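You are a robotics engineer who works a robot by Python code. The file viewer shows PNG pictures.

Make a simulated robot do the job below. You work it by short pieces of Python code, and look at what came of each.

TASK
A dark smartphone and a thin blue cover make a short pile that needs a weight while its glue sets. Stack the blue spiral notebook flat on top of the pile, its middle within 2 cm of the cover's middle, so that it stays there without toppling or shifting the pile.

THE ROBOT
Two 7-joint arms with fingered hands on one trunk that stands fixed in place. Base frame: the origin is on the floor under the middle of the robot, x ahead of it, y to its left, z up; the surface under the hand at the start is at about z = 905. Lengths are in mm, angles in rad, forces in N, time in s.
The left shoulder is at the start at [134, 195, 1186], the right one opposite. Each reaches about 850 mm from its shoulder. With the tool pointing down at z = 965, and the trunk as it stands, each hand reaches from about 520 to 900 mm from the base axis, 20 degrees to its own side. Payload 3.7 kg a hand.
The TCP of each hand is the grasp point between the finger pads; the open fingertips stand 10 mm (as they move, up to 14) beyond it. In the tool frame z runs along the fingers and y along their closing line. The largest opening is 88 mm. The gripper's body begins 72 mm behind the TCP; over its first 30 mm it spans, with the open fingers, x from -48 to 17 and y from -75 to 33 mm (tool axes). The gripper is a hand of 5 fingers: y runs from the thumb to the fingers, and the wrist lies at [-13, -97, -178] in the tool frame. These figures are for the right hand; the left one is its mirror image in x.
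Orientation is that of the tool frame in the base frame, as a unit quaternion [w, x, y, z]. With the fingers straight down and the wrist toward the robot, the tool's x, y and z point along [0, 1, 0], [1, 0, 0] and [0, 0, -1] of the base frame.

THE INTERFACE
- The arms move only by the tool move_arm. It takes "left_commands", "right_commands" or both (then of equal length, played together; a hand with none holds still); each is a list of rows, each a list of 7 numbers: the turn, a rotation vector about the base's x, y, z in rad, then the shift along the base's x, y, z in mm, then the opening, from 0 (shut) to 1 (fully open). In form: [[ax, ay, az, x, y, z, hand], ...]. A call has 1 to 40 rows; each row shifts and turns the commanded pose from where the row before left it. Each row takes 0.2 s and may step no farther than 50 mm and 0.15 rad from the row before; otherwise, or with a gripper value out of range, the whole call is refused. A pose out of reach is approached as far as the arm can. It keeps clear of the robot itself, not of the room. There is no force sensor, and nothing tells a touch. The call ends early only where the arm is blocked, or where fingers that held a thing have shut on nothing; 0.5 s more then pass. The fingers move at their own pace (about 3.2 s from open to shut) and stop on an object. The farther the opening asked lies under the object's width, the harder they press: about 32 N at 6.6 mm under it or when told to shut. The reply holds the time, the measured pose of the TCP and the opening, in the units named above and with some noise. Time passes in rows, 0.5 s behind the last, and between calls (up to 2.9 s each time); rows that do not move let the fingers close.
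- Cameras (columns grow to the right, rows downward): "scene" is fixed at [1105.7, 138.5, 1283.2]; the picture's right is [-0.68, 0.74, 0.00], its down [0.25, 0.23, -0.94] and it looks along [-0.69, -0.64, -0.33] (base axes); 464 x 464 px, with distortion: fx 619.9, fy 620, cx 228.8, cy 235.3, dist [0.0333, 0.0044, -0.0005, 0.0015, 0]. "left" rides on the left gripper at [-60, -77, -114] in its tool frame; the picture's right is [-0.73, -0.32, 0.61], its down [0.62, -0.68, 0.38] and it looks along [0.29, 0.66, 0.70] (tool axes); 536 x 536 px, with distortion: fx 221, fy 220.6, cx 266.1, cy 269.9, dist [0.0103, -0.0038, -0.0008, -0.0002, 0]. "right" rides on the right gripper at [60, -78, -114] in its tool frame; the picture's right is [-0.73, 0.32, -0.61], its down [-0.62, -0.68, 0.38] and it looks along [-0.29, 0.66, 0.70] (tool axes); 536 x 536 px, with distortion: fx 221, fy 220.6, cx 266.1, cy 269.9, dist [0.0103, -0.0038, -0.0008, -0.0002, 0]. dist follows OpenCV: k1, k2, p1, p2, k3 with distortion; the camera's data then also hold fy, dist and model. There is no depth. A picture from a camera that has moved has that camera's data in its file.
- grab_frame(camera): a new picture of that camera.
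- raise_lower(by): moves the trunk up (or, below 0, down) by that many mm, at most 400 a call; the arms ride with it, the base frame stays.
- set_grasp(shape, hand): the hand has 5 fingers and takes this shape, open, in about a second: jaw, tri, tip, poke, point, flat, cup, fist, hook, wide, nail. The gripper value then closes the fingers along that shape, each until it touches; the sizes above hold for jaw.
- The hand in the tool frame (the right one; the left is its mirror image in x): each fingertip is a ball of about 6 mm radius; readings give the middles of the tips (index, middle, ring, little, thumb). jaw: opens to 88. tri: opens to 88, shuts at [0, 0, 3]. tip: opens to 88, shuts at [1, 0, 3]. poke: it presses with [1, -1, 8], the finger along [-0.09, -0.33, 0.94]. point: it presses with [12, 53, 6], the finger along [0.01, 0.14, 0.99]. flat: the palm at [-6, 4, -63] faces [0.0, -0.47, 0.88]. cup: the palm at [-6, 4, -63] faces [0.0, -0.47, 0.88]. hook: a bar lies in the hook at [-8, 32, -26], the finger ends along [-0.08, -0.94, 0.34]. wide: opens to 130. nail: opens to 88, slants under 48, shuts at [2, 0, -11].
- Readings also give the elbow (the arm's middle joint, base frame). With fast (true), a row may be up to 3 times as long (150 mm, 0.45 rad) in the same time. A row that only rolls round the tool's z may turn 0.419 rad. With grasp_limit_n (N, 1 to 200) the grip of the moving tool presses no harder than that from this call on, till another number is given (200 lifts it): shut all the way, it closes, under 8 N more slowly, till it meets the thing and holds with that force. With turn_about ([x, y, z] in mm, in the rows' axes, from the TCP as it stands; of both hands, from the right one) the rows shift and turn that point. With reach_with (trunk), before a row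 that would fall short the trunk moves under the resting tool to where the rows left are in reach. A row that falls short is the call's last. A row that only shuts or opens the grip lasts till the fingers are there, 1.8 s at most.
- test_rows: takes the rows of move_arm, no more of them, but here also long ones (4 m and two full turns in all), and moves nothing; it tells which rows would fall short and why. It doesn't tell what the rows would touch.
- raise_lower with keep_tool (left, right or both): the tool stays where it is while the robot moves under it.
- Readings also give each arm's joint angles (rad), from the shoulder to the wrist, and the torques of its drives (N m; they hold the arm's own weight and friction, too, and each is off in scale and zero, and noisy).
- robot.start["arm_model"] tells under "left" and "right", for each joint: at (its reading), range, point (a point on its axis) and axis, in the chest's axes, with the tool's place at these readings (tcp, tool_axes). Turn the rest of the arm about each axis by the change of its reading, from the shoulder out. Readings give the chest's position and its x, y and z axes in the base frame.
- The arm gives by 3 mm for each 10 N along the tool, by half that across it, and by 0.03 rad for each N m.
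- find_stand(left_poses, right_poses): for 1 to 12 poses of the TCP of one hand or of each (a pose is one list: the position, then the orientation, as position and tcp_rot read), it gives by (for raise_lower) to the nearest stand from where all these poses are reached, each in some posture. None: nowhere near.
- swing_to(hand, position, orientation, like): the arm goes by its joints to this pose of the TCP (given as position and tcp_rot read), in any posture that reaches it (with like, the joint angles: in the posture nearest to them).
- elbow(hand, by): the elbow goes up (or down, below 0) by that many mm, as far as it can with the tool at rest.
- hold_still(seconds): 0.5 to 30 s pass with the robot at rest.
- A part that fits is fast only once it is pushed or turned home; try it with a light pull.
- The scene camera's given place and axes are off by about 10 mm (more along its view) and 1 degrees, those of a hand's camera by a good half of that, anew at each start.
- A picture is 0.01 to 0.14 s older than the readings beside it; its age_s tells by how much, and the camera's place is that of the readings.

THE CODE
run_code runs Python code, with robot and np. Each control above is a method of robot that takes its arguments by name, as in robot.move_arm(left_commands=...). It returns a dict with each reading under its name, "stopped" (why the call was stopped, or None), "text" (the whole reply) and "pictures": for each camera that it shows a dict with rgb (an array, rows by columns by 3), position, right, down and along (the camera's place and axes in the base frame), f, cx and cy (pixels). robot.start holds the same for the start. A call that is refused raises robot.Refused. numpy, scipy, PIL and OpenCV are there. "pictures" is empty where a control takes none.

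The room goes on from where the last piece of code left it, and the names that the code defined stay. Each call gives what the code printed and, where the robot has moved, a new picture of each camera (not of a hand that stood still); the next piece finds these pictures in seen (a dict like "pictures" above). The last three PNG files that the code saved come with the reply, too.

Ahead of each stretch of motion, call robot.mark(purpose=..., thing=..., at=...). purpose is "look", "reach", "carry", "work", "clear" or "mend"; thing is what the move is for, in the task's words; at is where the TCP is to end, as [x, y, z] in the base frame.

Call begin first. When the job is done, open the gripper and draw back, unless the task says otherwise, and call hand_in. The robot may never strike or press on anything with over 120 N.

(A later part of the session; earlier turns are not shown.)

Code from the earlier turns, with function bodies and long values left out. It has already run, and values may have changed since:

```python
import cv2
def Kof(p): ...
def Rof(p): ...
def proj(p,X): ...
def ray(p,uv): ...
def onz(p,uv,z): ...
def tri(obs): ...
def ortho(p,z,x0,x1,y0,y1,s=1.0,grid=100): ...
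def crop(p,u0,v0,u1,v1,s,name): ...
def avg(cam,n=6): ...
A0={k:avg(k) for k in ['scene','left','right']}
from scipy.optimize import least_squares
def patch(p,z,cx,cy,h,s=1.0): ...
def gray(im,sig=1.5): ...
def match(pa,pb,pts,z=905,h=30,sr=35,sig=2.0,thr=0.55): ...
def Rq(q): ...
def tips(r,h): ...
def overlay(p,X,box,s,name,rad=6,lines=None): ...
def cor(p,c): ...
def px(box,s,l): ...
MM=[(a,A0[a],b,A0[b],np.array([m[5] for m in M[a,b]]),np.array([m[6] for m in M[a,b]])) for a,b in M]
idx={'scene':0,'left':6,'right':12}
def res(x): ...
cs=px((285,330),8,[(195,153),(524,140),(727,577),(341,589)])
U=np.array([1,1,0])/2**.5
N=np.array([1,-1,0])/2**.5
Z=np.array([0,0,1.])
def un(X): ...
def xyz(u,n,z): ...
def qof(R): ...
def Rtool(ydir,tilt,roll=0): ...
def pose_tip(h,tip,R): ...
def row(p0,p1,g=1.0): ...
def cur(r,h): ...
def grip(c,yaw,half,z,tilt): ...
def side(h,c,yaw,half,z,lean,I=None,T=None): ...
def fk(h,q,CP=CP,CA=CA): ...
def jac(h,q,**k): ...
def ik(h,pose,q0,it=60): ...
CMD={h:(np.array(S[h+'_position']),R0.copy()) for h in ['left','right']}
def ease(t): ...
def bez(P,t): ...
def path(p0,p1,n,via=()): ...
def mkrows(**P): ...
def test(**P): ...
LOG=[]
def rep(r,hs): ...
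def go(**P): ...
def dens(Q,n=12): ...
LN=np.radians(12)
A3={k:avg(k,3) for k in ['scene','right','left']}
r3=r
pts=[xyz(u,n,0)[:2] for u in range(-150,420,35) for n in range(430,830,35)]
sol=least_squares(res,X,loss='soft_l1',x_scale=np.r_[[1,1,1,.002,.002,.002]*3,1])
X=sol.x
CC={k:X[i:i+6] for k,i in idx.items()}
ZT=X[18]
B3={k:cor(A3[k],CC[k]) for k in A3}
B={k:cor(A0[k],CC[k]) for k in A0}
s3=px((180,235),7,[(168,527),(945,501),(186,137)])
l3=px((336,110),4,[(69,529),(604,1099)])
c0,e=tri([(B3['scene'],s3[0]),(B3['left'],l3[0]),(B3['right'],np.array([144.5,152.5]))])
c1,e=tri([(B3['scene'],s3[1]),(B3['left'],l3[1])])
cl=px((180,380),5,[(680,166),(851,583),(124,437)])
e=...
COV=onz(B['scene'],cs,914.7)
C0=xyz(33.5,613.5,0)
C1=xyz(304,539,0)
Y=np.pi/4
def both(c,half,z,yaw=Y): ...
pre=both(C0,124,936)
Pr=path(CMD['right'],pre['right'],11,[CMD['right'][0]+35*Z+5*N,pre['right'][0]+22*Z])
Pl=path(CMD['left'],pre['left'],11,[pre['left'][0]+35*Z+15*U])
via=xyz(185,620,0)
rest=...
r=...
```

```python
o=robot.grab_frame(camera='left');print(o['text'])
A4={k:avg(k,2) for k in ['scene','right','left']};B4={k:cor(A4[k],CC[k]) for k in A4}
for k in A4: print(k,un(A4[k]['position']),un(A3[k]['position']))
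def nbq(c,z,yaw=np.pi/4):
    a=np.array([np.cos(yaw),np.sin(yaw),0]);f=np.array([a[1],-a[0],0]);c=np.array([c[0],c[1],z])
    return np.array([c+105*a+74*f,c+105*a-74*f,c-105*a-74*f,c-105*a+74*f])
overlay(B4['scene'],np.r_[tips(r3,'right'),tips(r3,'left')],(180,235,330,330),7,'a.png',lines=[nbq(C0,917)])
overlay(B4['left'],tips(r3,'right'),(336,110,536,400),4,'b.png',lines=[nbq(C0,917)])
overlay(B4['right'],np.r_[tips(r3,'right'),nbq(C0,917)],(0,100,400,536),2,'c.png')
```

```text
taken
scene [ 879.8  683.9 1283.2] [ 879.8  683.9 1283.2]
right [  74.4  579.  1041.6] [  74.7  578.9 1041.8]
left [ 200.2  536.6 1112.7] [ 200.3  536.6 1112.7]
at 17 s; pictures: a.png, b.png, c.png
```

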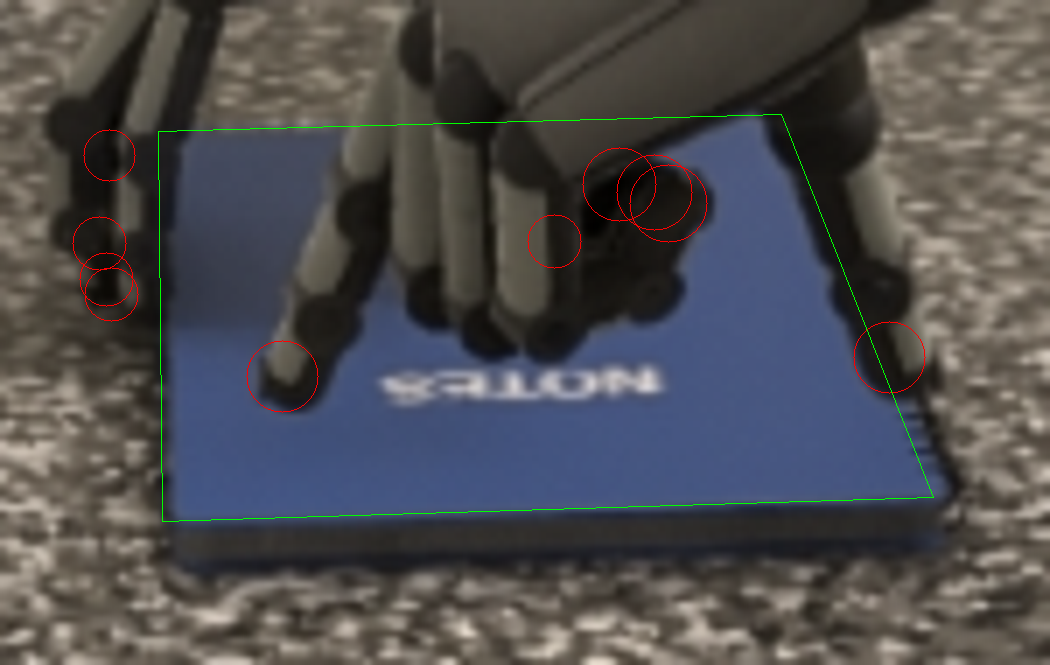

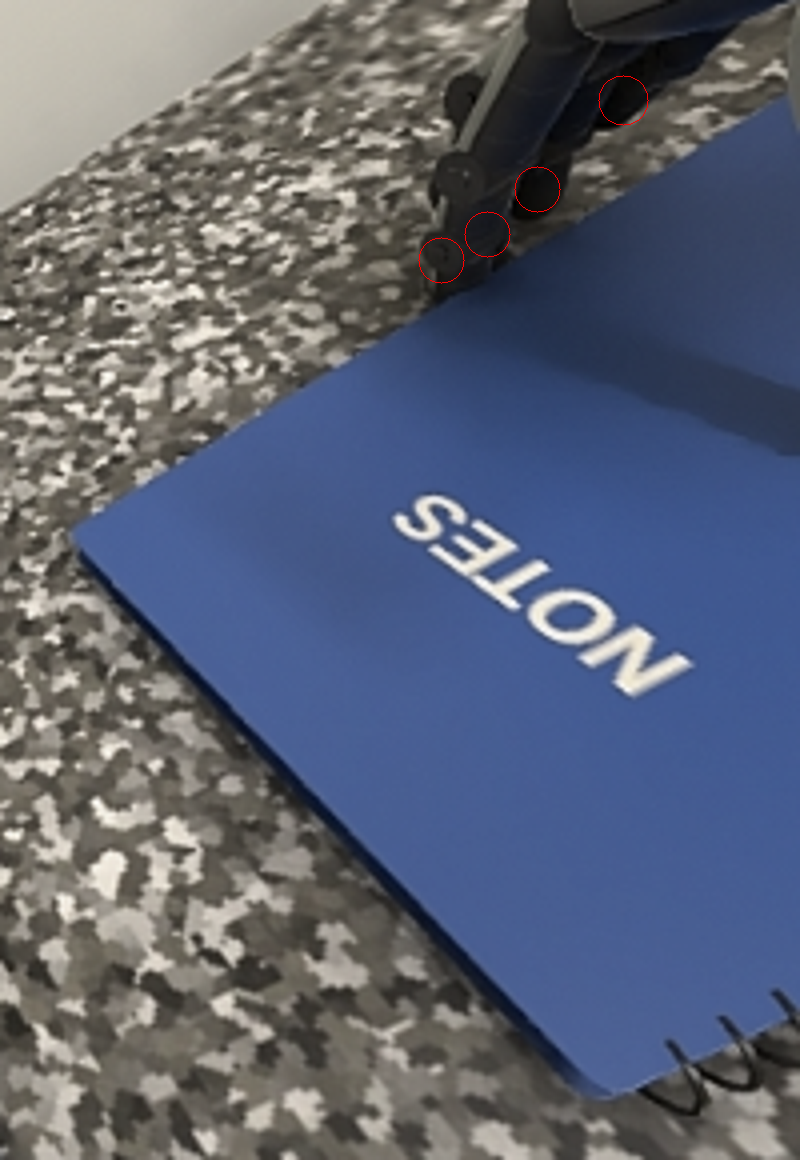

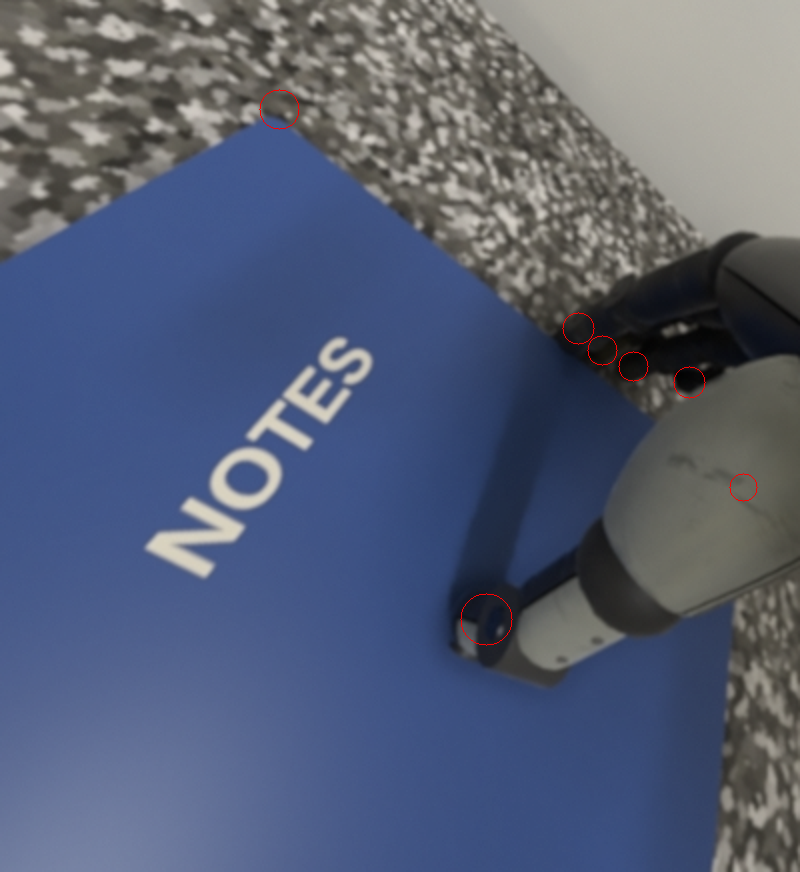

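```python
C0=xyz(33.5,610,0)
pre=both(C0,124,936)
Pr=path(CMD['right'],pre['right'],12,[CMD['right'][0]+35*Z+22*N,pre['right'][0]+25*Z])
Pl=path(CMD['left'],pre['left'],12,[pre['left'][0]+35*Z+15*U])
if test(left=Pl,right=Pr):
    robot.mark(purpose='reach',thing='blue spiral notebook',at=[float(v) for v in both(C0,111,912.5)['right'][0]])
    r=go(left=Pl,right=Pr)
    r=robot.set_grasp(shape='tip',hand='right');rep(r,['left','right'])
    A5={k:avg(k,2) for k in ['scene','right','left']};B5={k:cor(A5[k],CC[k]) for k in A5}
    overlay(B5['scene'],np.r_[tips(r,'right'),tips(r,'left')],(180,215,330,330),7,'a.png',lines=[nbq(C0,917)])
```

```text
every row is in reach
t 21.6 stopped None chest [114.2, -0.9, 1192.4]
left UNZ [157.5 611.6 938.2] err [-0.8  1.6  0.6] rot err mrad [ 0.1  2.2 -0.1] elbow [ 374.5  252.4 1124.6]
  q [1.649, -0.241, -1.574, 1.211, 1.038, -0.929, 0.867] tau [15.1, -3.18, 6.96, 0.94, -0.19, 0.39, 0.07]
  tips tool [[-1.1, 50.0, 2.5], [6.7, -3.2, -39.1], [22.0, -6.6, -47.5], [30.8, -7.4, -51.2], [-0.2, -50.4, 1.0]]
  tips UNZ [[156.6, 661.7, 936.6], [172.1, 607.8, 975.0], [188.8, 604.1, 980.1], [198.1, 603.2, 981.9], [156.5, 561.3, 936.6]]
right UNZ [-90.7 609.  937.1] err [ 0.7 -1.1 -0.5] rot err mrad [3.6 3.3 2.6] elbow [-332.3  287.3 1029.3]
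  q [-0.602, 0.735, 1.016, 2.342, 0.826, -1.279, 0.881] tau [-1.81, 6.77, 6.18, 2.79, -0.23, 0.47, 0.08]
  tips tool [[5.0, 48.8, 2.0], [-8.8, 49.9, 3.3], [-22.7, 51.4, -0.3], [-36.9, 47.7, -15.8], [0.4, -49.3, 1.8]]
  tips UNZ [[-85.8, 657.8, 936.6], [-99.1, 658.8, 932.5], [-113.4, 660.2, 933.1], [-130.5, 656.2, 945.2], [-89.4, 559.7, 935.0]]
t 22.5 stopped None chest [114.2, -0.9, 1192.4]
left UNZ [157.6 611.6 938.2] err [-0.7  1.5  0.6] rot err mrad [ 0.1  2.2 -0.1] elbow [ 374.5  252.4 1124.6]
  q [1.649, -0.241, -1.574, 1.211, 1.038, -0.929, 0.867] tau [16.51, -1.68, 6.59, 1.17, -0.25, 0.46, 0.05]
  tips tool [[-1.1, 50.0, 2.5], [6.7, -3.2, -39.1], [22.0, -6.6, -47.5], [30.8, -7.4, -51.2], [-0.2, -50.4, 1.0]]
  tips UNZ [[156.7, 661.6, 936.6], [172.2, 607.7, 975.0], [188.8, 604.1, 980.1], [198.2, 603.1, 981.9], [156.6, 561.2, 936.6]]
right UNZ [-90.7 609.  937.1] err [ 0.7 -1.1 -0.5] rot err mrad [ 5.2 -0.5  1.9] elbow [-332.3  287.3 1029.3]
  q [-0.602, 0.735, 1.016, 2.342, 0.824, -1.279, 0.881] tau [-1.24, 7.19, 6.11, 2.73, -0.19, 0.39, 0.11]
  tips tool [[1.1, 48.6, 2.7], [-7.1, -2.4, -37.9], [-21.1, -5.8, -43.0], [-31.4, -7.6, -47.2], [0.4, -49.3, 1.8]]
  tips UNZ [[-89.5, 657.6, 935.0], [-105.4, 606.1, 972.7], [-120.1, 602.6, 974.7], [-131.1, 600.6, 976.7], [-89.3, 559.7, 935.1]]
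at 23 s; pictures: scene, right, left, a.png
```

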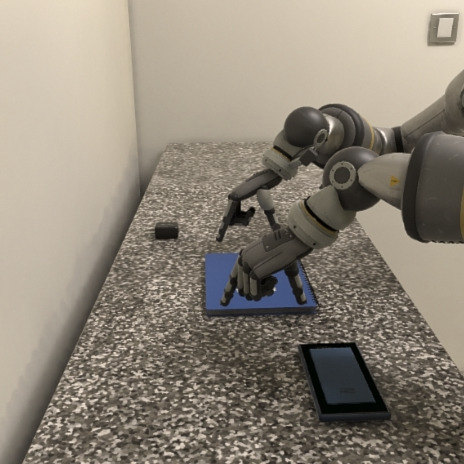

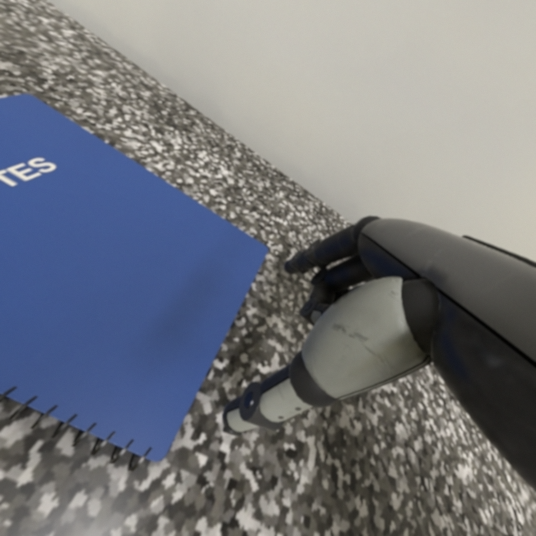

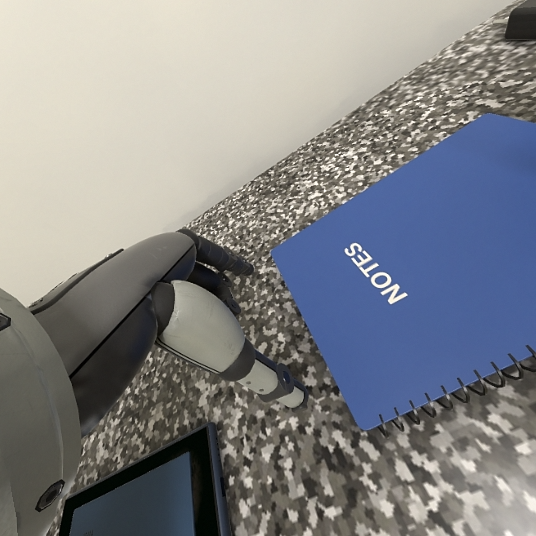

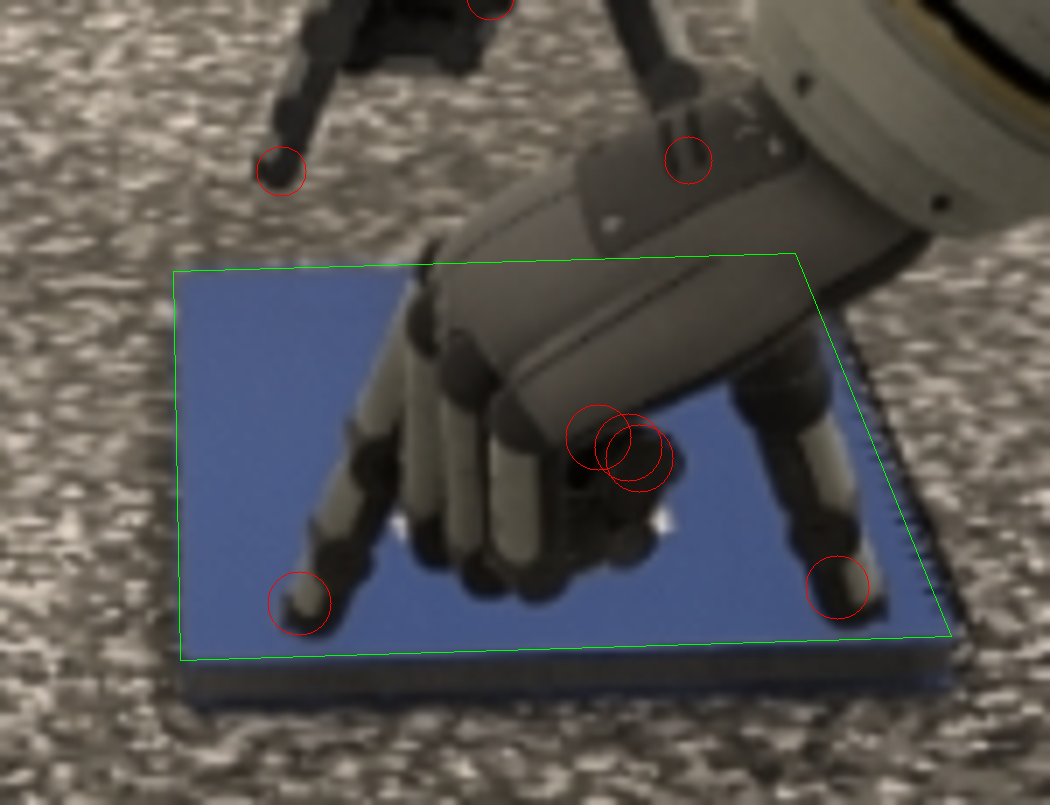

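```python
a=un(onz(B5['left'],[(271,250),(364,433),(488,112)],917));b=un(onz(B5['right'],[(270,246),(162,464),(29,93)],917));print(a,b)
C0=xyz((a[:2,0].mean()+b[:2,0].mean())/2,(a[:2,1].mean()+b[:2,1].mean())/2,0);print(un(C0))
assert np.linalg.norm(un(C0)[:2]-[33.5,610])<4
g=both(C0,105,912.5);v1=both(C0,122,911);v2=both(C0,119,912)
P={h:path(CMD[h],g[h],10,[v1[h][0],v2[h][0]]) for h in g}
r=go(**P)
def look(r,c,z,box=(180,215,330,330),s=7):
    A={k:avg(k,1) for k in ['scene','right','left']};Bk={k:cor(A[k],CC[k]) for k in A}
    overlay(Bk['scene'],np.r_[tips(r,'right')[[0,4]],tips(r,'left')[[0,4]]],box,s,'a.png',lines=[nbq(c,z)])
    overlay(Bk['left'],nbq(c,z),(200,180,420,470),3,'b.png',rad=1)
    overlay(Bk['right'],nbq(c,z),(116,180,336,470),3,'c.png',rad=1)
    return Bk
B6=look(r,C0,917)
```

```text
[[137.6 684.1 917. ]
 [138.6 534.6 917. ]
 [-70.8 683.1 917. ]] [[-71.9 686.7 917. ]
 [-72.6 534.5 917. ]
 [138.5 683.8 917. ]]
[ 32.9 610.    0. ]
t 25.0 stopped None chest [114.1, -1.0, 1192.4]
left UNZ [141.1 610.9 913. ] err [ 2.3  0.8 -1.1] rot err mrad [1.6 4.7 4.2] elbow [ 361.5  254.  1108.9]
  q [1.602, -0.283, -1.602, 1.178, 0.983, -0.909, 0.897] tau [14.81, -6.63, 7.06, 2.72, 0.24, 1.22, 0.06]
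  tips tool [[0.6, 49.0, 1.9], [6.7, -3.2, -39.1], [22.0, -6.6, -47.5], [30.8, -7.4, -51.2], [3.4, -50.2, 0.5]]
  tips UNZ [[142.1, 659.9, 911.6], [155.5, 607.0, 949.9], [172.1, 603.3, 955.0], [181.5, 602.3, 956.8], [143.4, 560.6, 911.3]]
right UNZ [-74.8 609.  913.7] err [-1.9 -1.1 -0.4] rot err mrad [ 4.4 -3.  -0. ] elbow [-330.6  290.1 1026. ]
  q [-0.578, 0.749, 0.895, 2.334, 0.726, -1.243, 0.944] tau [0.04, 7.61, 4.91, 4.95, 0.66, 1.48, 0.25]
  tips tool [[-0.5, 49.3, 3.0], [-6.4, -3.3, -39.0], [-21.3, -6.6, -47.0], [-30.8, -6.5, -52.0], [-3.6, -50.0, 1.4]]
  tips UNZ [[-75.3, 658.3, 911.1], [-89.0, 605.2, 950.5], [-105.2, 601.6, 955.3], [-115.5, 601.6, 958.2], [-77.4, 558.9, 911.2]]
at 25 s; pictures: scene, right, left, a.png, b.png, c.png
```

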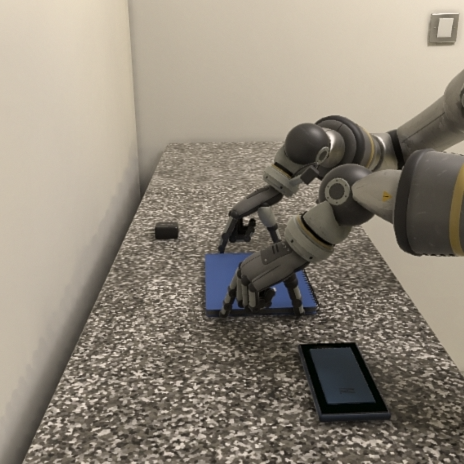

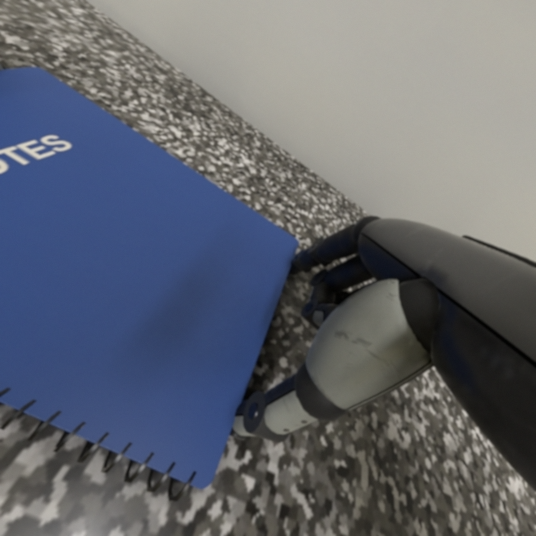

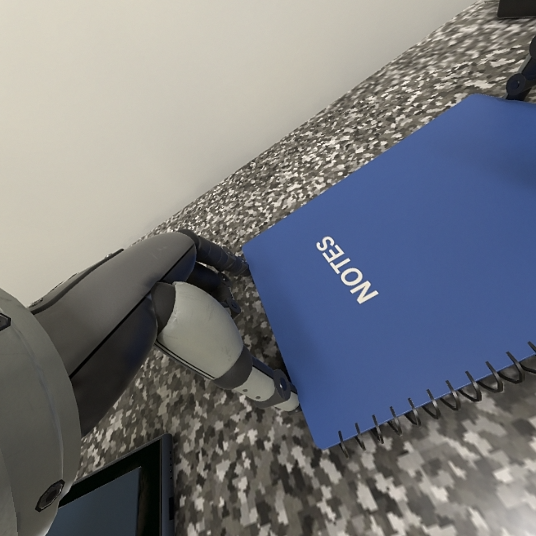

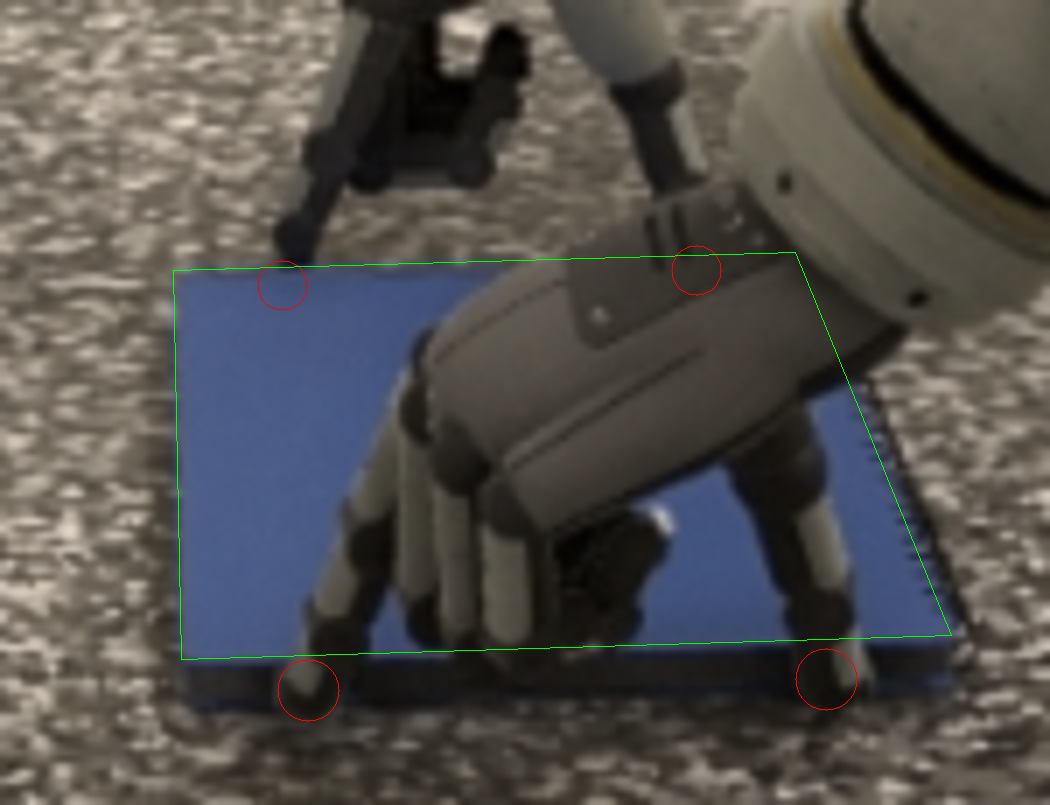

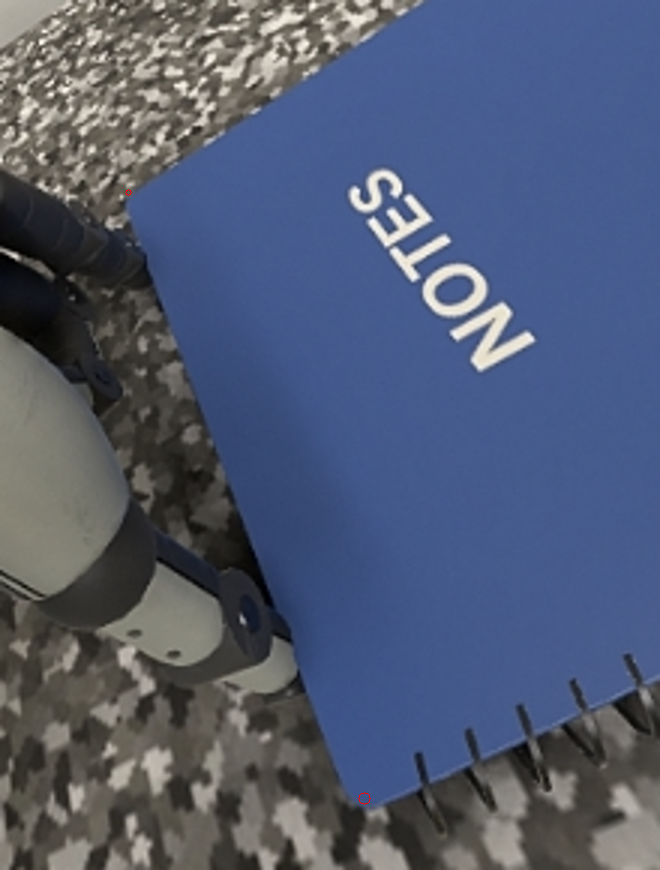

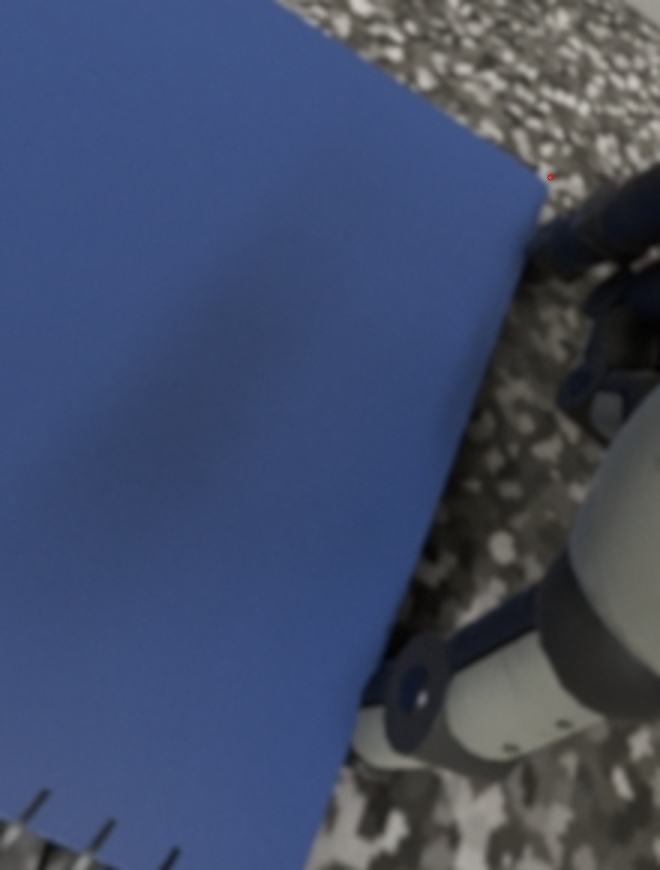

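```python
def force(h,ra,rb):
    J=jac(h,rb[h+'_joint angles'])[0][:3];d=np.array(rb[h+'_joint torques'])-np.array(ra[h+'_joint torques']);w=1/np.array([1,1,.6,.4,.1,.1,.05])
    return un(np.linalg.lstsq(J.T*w[:,None],d*w,rcond=None)[0])
for h in ['left','right']: print(h,force(h,LOG[-2],LOG[-1]))
rfree=LOG[-2]
g=both(C0,104,940)
robot.mark(purpose='carry',thing='blue spiral notebook',at=[float(v) for v in both(C1,104,922)['right'][0]])
r=go(**{h:path(CMD[h],g[h],6,[both(C0,104,920)[h][0]]) for h in g})
for h in ['left','right']: print(h,force(h,rfree,r))
B7=look(r,C0,917+27.5)
```

```text
left [-4.6  1.3 -0.1]
right [6.9 0.1 0.1]
t 27.0 stopped None chest [114.5, -1.0, 1192.3]
left UNZ [143.1 611.1 940.3] err [ 5.4  1.1 -1.3] rot err mrad [ 1.4 11.   6.1] elbow [ 364.8  259.3 1118.2]
  q [1.641, -0.276, -1.564, 1.203, 1.005, -0.956, 0.894] tau [14.83, -8.98, 8.02, 4.43, 0.8, 1.64, 0.2]
  tips tool [[-0.1, 44.4, 2.9], [6.7, -3.2, -39.1], [22.0, -6.6, -47.5], [30.8, -7.4, -51.2], [2.5, -50.4, 0.8]]
  tips UNZ [[143.3, 655.5, 938.0], [157.3, 607.2, 977.3], [173.9, 603.4, 982.4], [183.3, 602.4, 984.3], [144.5, 560.7, 938.4]]
right UNZ [-73.3 610.1 939.8] err [-1.3  0.1 -1.8] rot err mrad [ 6.8 -4.2  2.1] elbow [-331.6  300.4 1028.1]
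  q [-0.574, 0.775, 0.972, 2.361, 0.792, -1.314, 0.942] tau [1.82, 9.31, 4.94, 5.63, 0.65, 1.74, 0.51]
  tips tool [[0.4, 45.9, 1.1], [-6.4, -3.3, -39.0], [-21.3, -6.6, -47.0], [-30.8, -6.5, -52.0], [-0.5, -48.6, -0.1]]
  tips UNZ [[-73.1, 656.0, 939.1], [-87.4, 606.4, 976.7], [-103.6, 602.9, 981.4], [-113.9, 602.9, 984.4], [-73.2, 561.5, 939.5]]
left [-7.7 -0.8  2.3]
right [8.2 0.4 1.9]
at 27 s; pictures: scene, right, left, a.png, b.png, c.png
```

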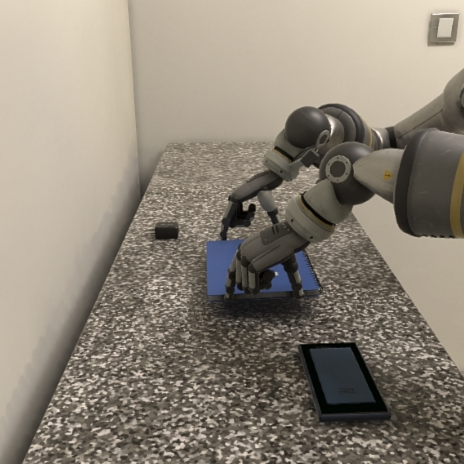

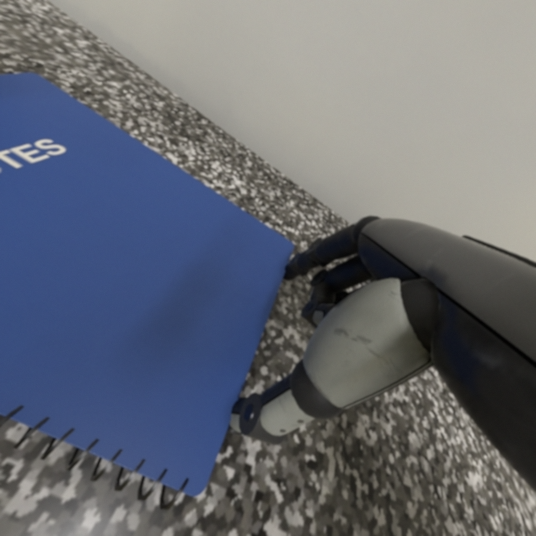

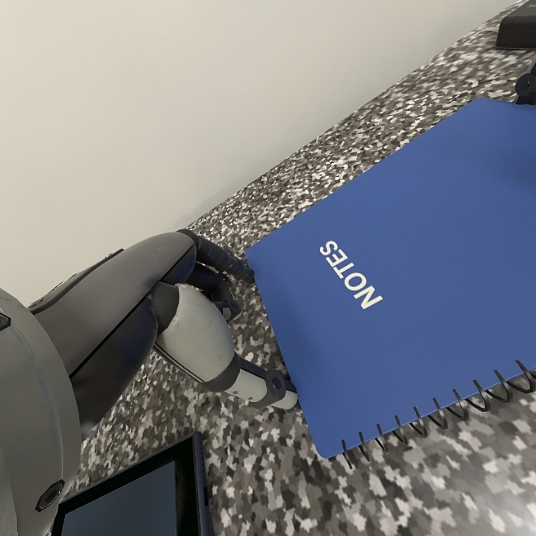

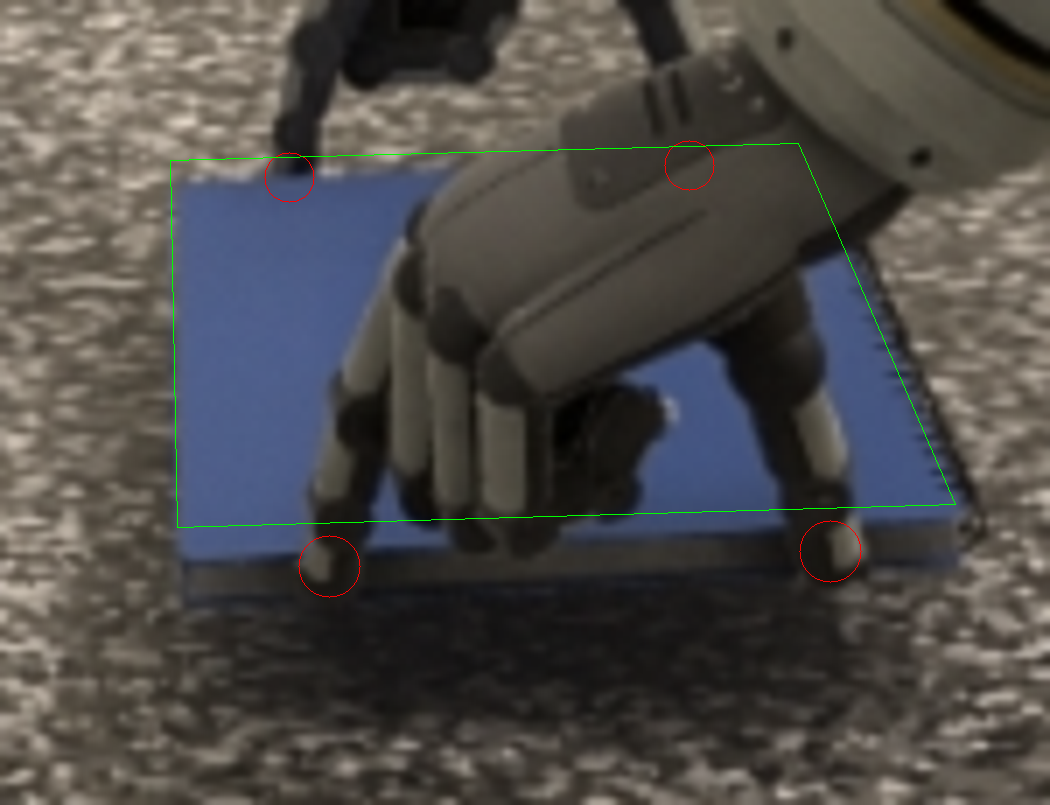

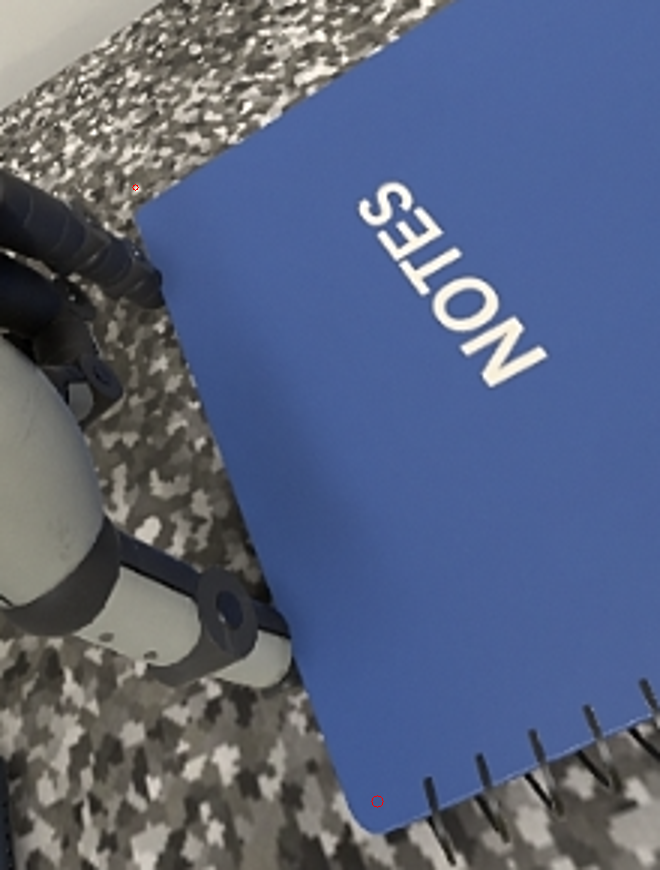

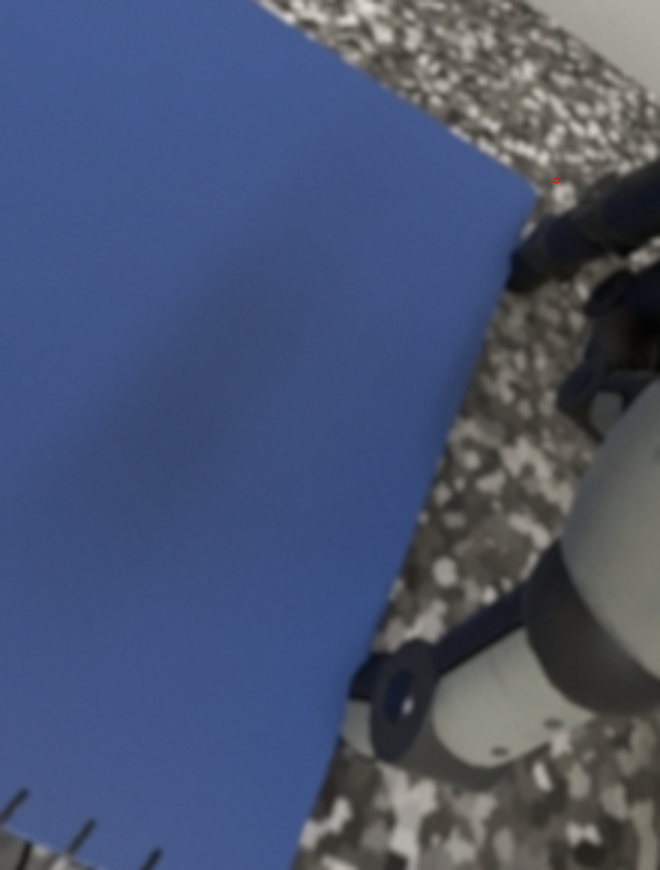

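```python
print(LOG[-2]['left_finger_gap'],LOG[-1]['left_finger_gap'],LOG[-2]['right_finger_gap'],LOG[-1]['right_finger_gap'])
B8=look(r,C0,917+27.5)
def shift(a,b,box):
    u0,v0,u1,v1=box;g=lambda p:cv2.cvtColor(p['rgb'],cv2.COLOR_RGB2GRAY)[v0:v1,u0:u1].astype(np.float32)
    w=np.eye(2,3,dtype=np.float32);cv2.findTransformECC(g(a),g(b),w,cv2.MOTION_TRANSLATION);return w[:,2].round(2).tolist()
print(shift(B7['left'],B8['left'],(305,230,395,320)),shift(B7['right'],B8['right'],(0,125,80,190)))
```

```text
82.0 75.1 80.8 71.2
[3.7899999618530273, 2.9200000762939453] [6.409999847412109, 2.2699999809265137]
at 29 s; pictures: a.png, b.png, c.png
```

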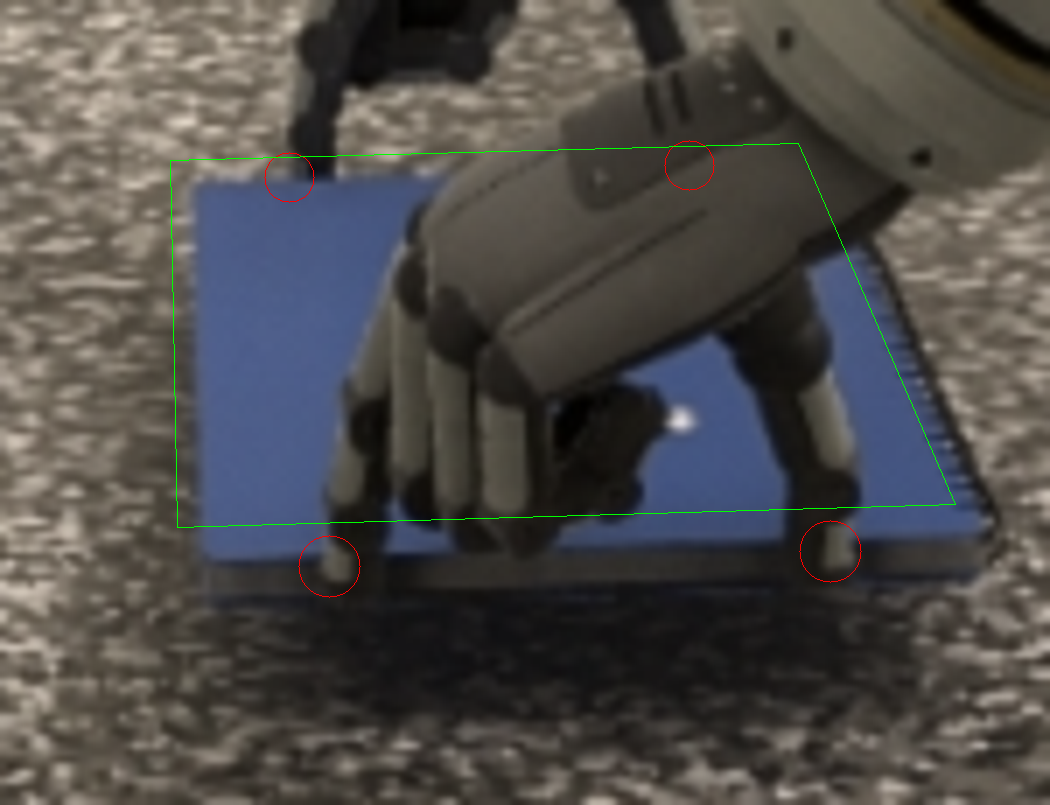

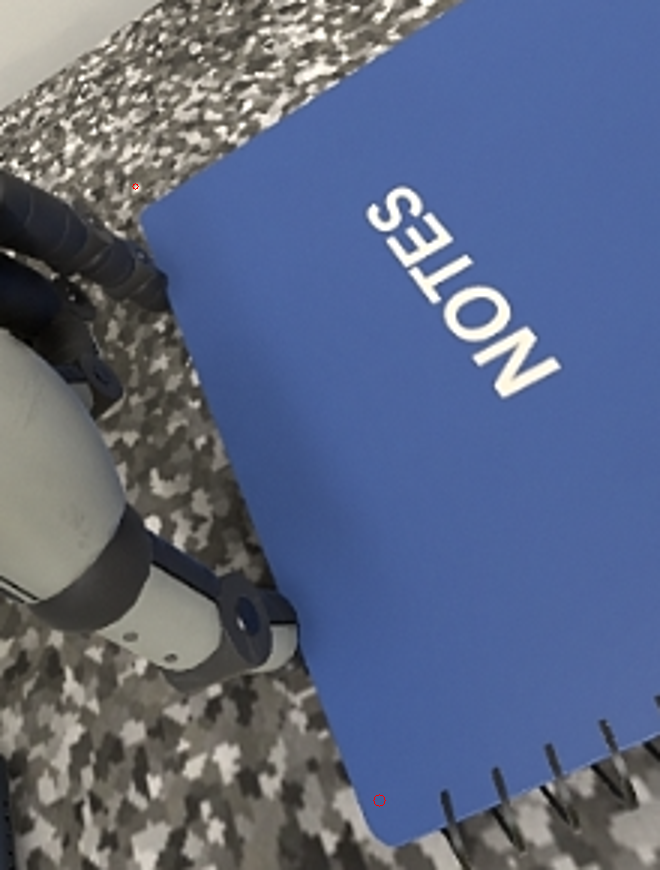

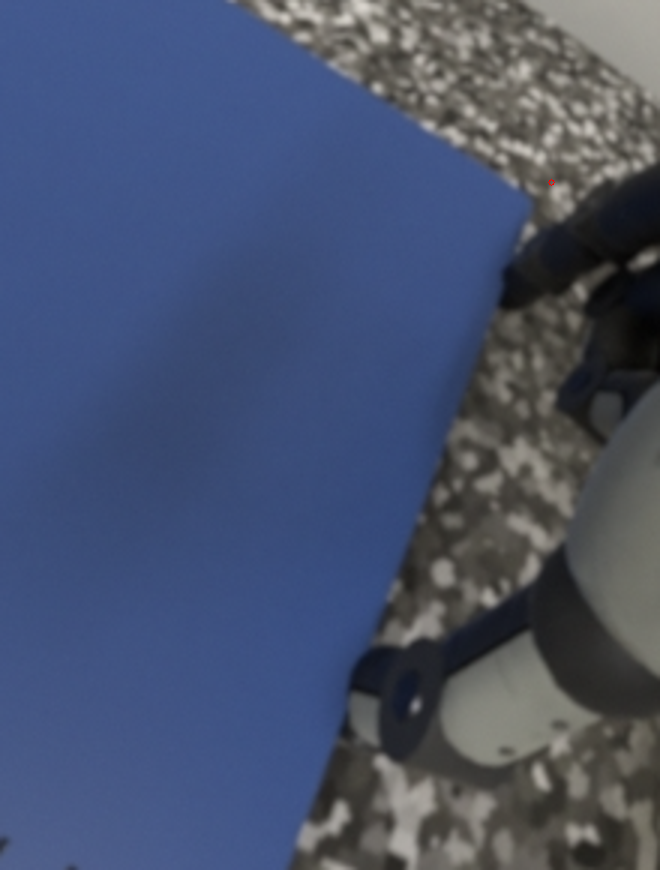

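```python
g=both(C0,104,917.5)
robot.mark(purpose='mend',thing='blue spiral notebook',at=[float(v) for v in both(C0,105,912)['right'][0]])
r=go(**{h:path(CMD[h],g[h],4) for h in g});print(r['left_finger_gap'],r['right_finger_gap'])
def go(lim=None,**P):
    kw=mkrows(**P)
    if lim: kw['grasp_limit_n']=lim
    r=robot.move_arm(**kw)
    for h in P: CMD[h]=P[h][-1]
    LOG.append(r);rep(r,P.keys());print('gaps',r['left_finger_gap'],r['right_finger_gap'],'F',[force(h,rfree,r) for h in P])
    if r['stopped']: print(r['text'])
    return r
g=both(C0,117,915)
r=go(lim=1,**{h:path(CMD[h],g[h],4) for h in g})
B9=look(r,C0,917)
```

```text
t 30.7 stopped None chest [114.4, -1.0, 1192.4]
left UNZ [143.  611.3 917. ] err [ 5.3  1.3 -2.1] rot err mrad [ 1.4 11.   6.1] elbow [ 359.9  255.4 1112.2]
  q [1.6, -0.281, -1.585, 1.178, 0.977, -0.925, 0.887] tau [14.14, -9.6, 8.3, 4.81, 0.86, 2.09, 0.27]
  tips tool [[0.9, 40.9, 4.9], [6.7, -3.2, -39.1], [22.0, -6.6, -47.5], [30.8, -7.4, -51.2], [2.2, -47.3, 0.9]]
  tips UNZ [[143.7, 652.2, 912.5], [157.3, 607.4, 954.0], [173.8, 603.6, 959.1], [183.2, 602.6, 961.0], [144.1, 564.0, 915.1]]
right UNZ [-74.2 610.1 919.1] err [-2.3  0.1 -0. ] rot err mrad [ 4.  -5.6 -6.4] elbow [-330.9  294.7 1023.3]
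  q [-0.569, 0.752, 0.906, 2.34, 0.733, -1.267, 0.946] tau [1.6, 8.32, 4.76, 6.25, 1.02, 1.89, 0.38]
  tips tool [[0.6, 40.1, 3.7], [-6.4, -3.3, -39.0], [-21.3, -6.6, -47.0], [-30.8, -6.5, -52.0], [-1.0, -46.9, 0.0]]
  tips UNZ [[-73.7, 650.2, 915.9], [-88.3, 606.2, 956.0], [-104.5, 602.5, 960.8], [-114.8, 602.4, 963.7], [-74.3, 563.2, 918.5]]
71.6 69.6
t 32.1 stopped None chest [114.3, -0.9, 1192.4]
left UNZ [151.  610.4 916.1] err [ 0.3  0.3 -0.5] rot err mrad [-1.8  1.4  0. ] elbow [ 363.5  249.5 1105.8]
  q [1.595, -0.262, -1.58, 1.185, 0.988, -0.915, 0.867] tau [15.32, -2.7, 6.73, 1.41, -0.25, 0.43, 0.03]
  tips tool [[-0.7, 48.1, 1.7], [6.7, -3.2, -39.1], [22.0, -6.6, -47.5], [30.8, -7.4, -51.2], [-2.4, -48.1, 2.3]]
  tips UNZ [[150.6, 658.5, 915.3], [165.6, 606.5, 952.9], [182.3, 602.8, 957.9], [191.6, 601.8, 959.7], [147.6, 562.3, 913.7]]
right UNZ [-84.7 610.2 916.4] err [ 0.2  0.2 -0.2] rot err mrad [2.4 0.6 4.3] elbow [-329.2  281.  1020.1]
  q [-0.586, 0.726, 0.932, 2.327, 0.757, -1.237, 0.901] tau [-1.81, 6.61, 6.02, 3.09, -0.21, 0.39, 0.12]
  tips tool [[1.0, 46.8, 2.9], [-6.4, -3.3, -39.0], [-21.3, -6.6, -47.0], [-30.8, -6.5, -52.0], [1.4, -50.5, 1.2]]
  tips UNZ [[-83.5, 657.1, 914.3], [-99.1, 606.4, 953.2], [-115.3, 602.9, 957.9], [-125.6, 602.9, 960.8], [-82.7, 559.8, 915.0]]
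gaps 79.0 83.8 F [array([ 0.2, -0.2,  0.5]), array([-0.2, -0.8,  0.6])]
at 32 s; pictures: scene, right, left, a.png, b.png, c.png
```

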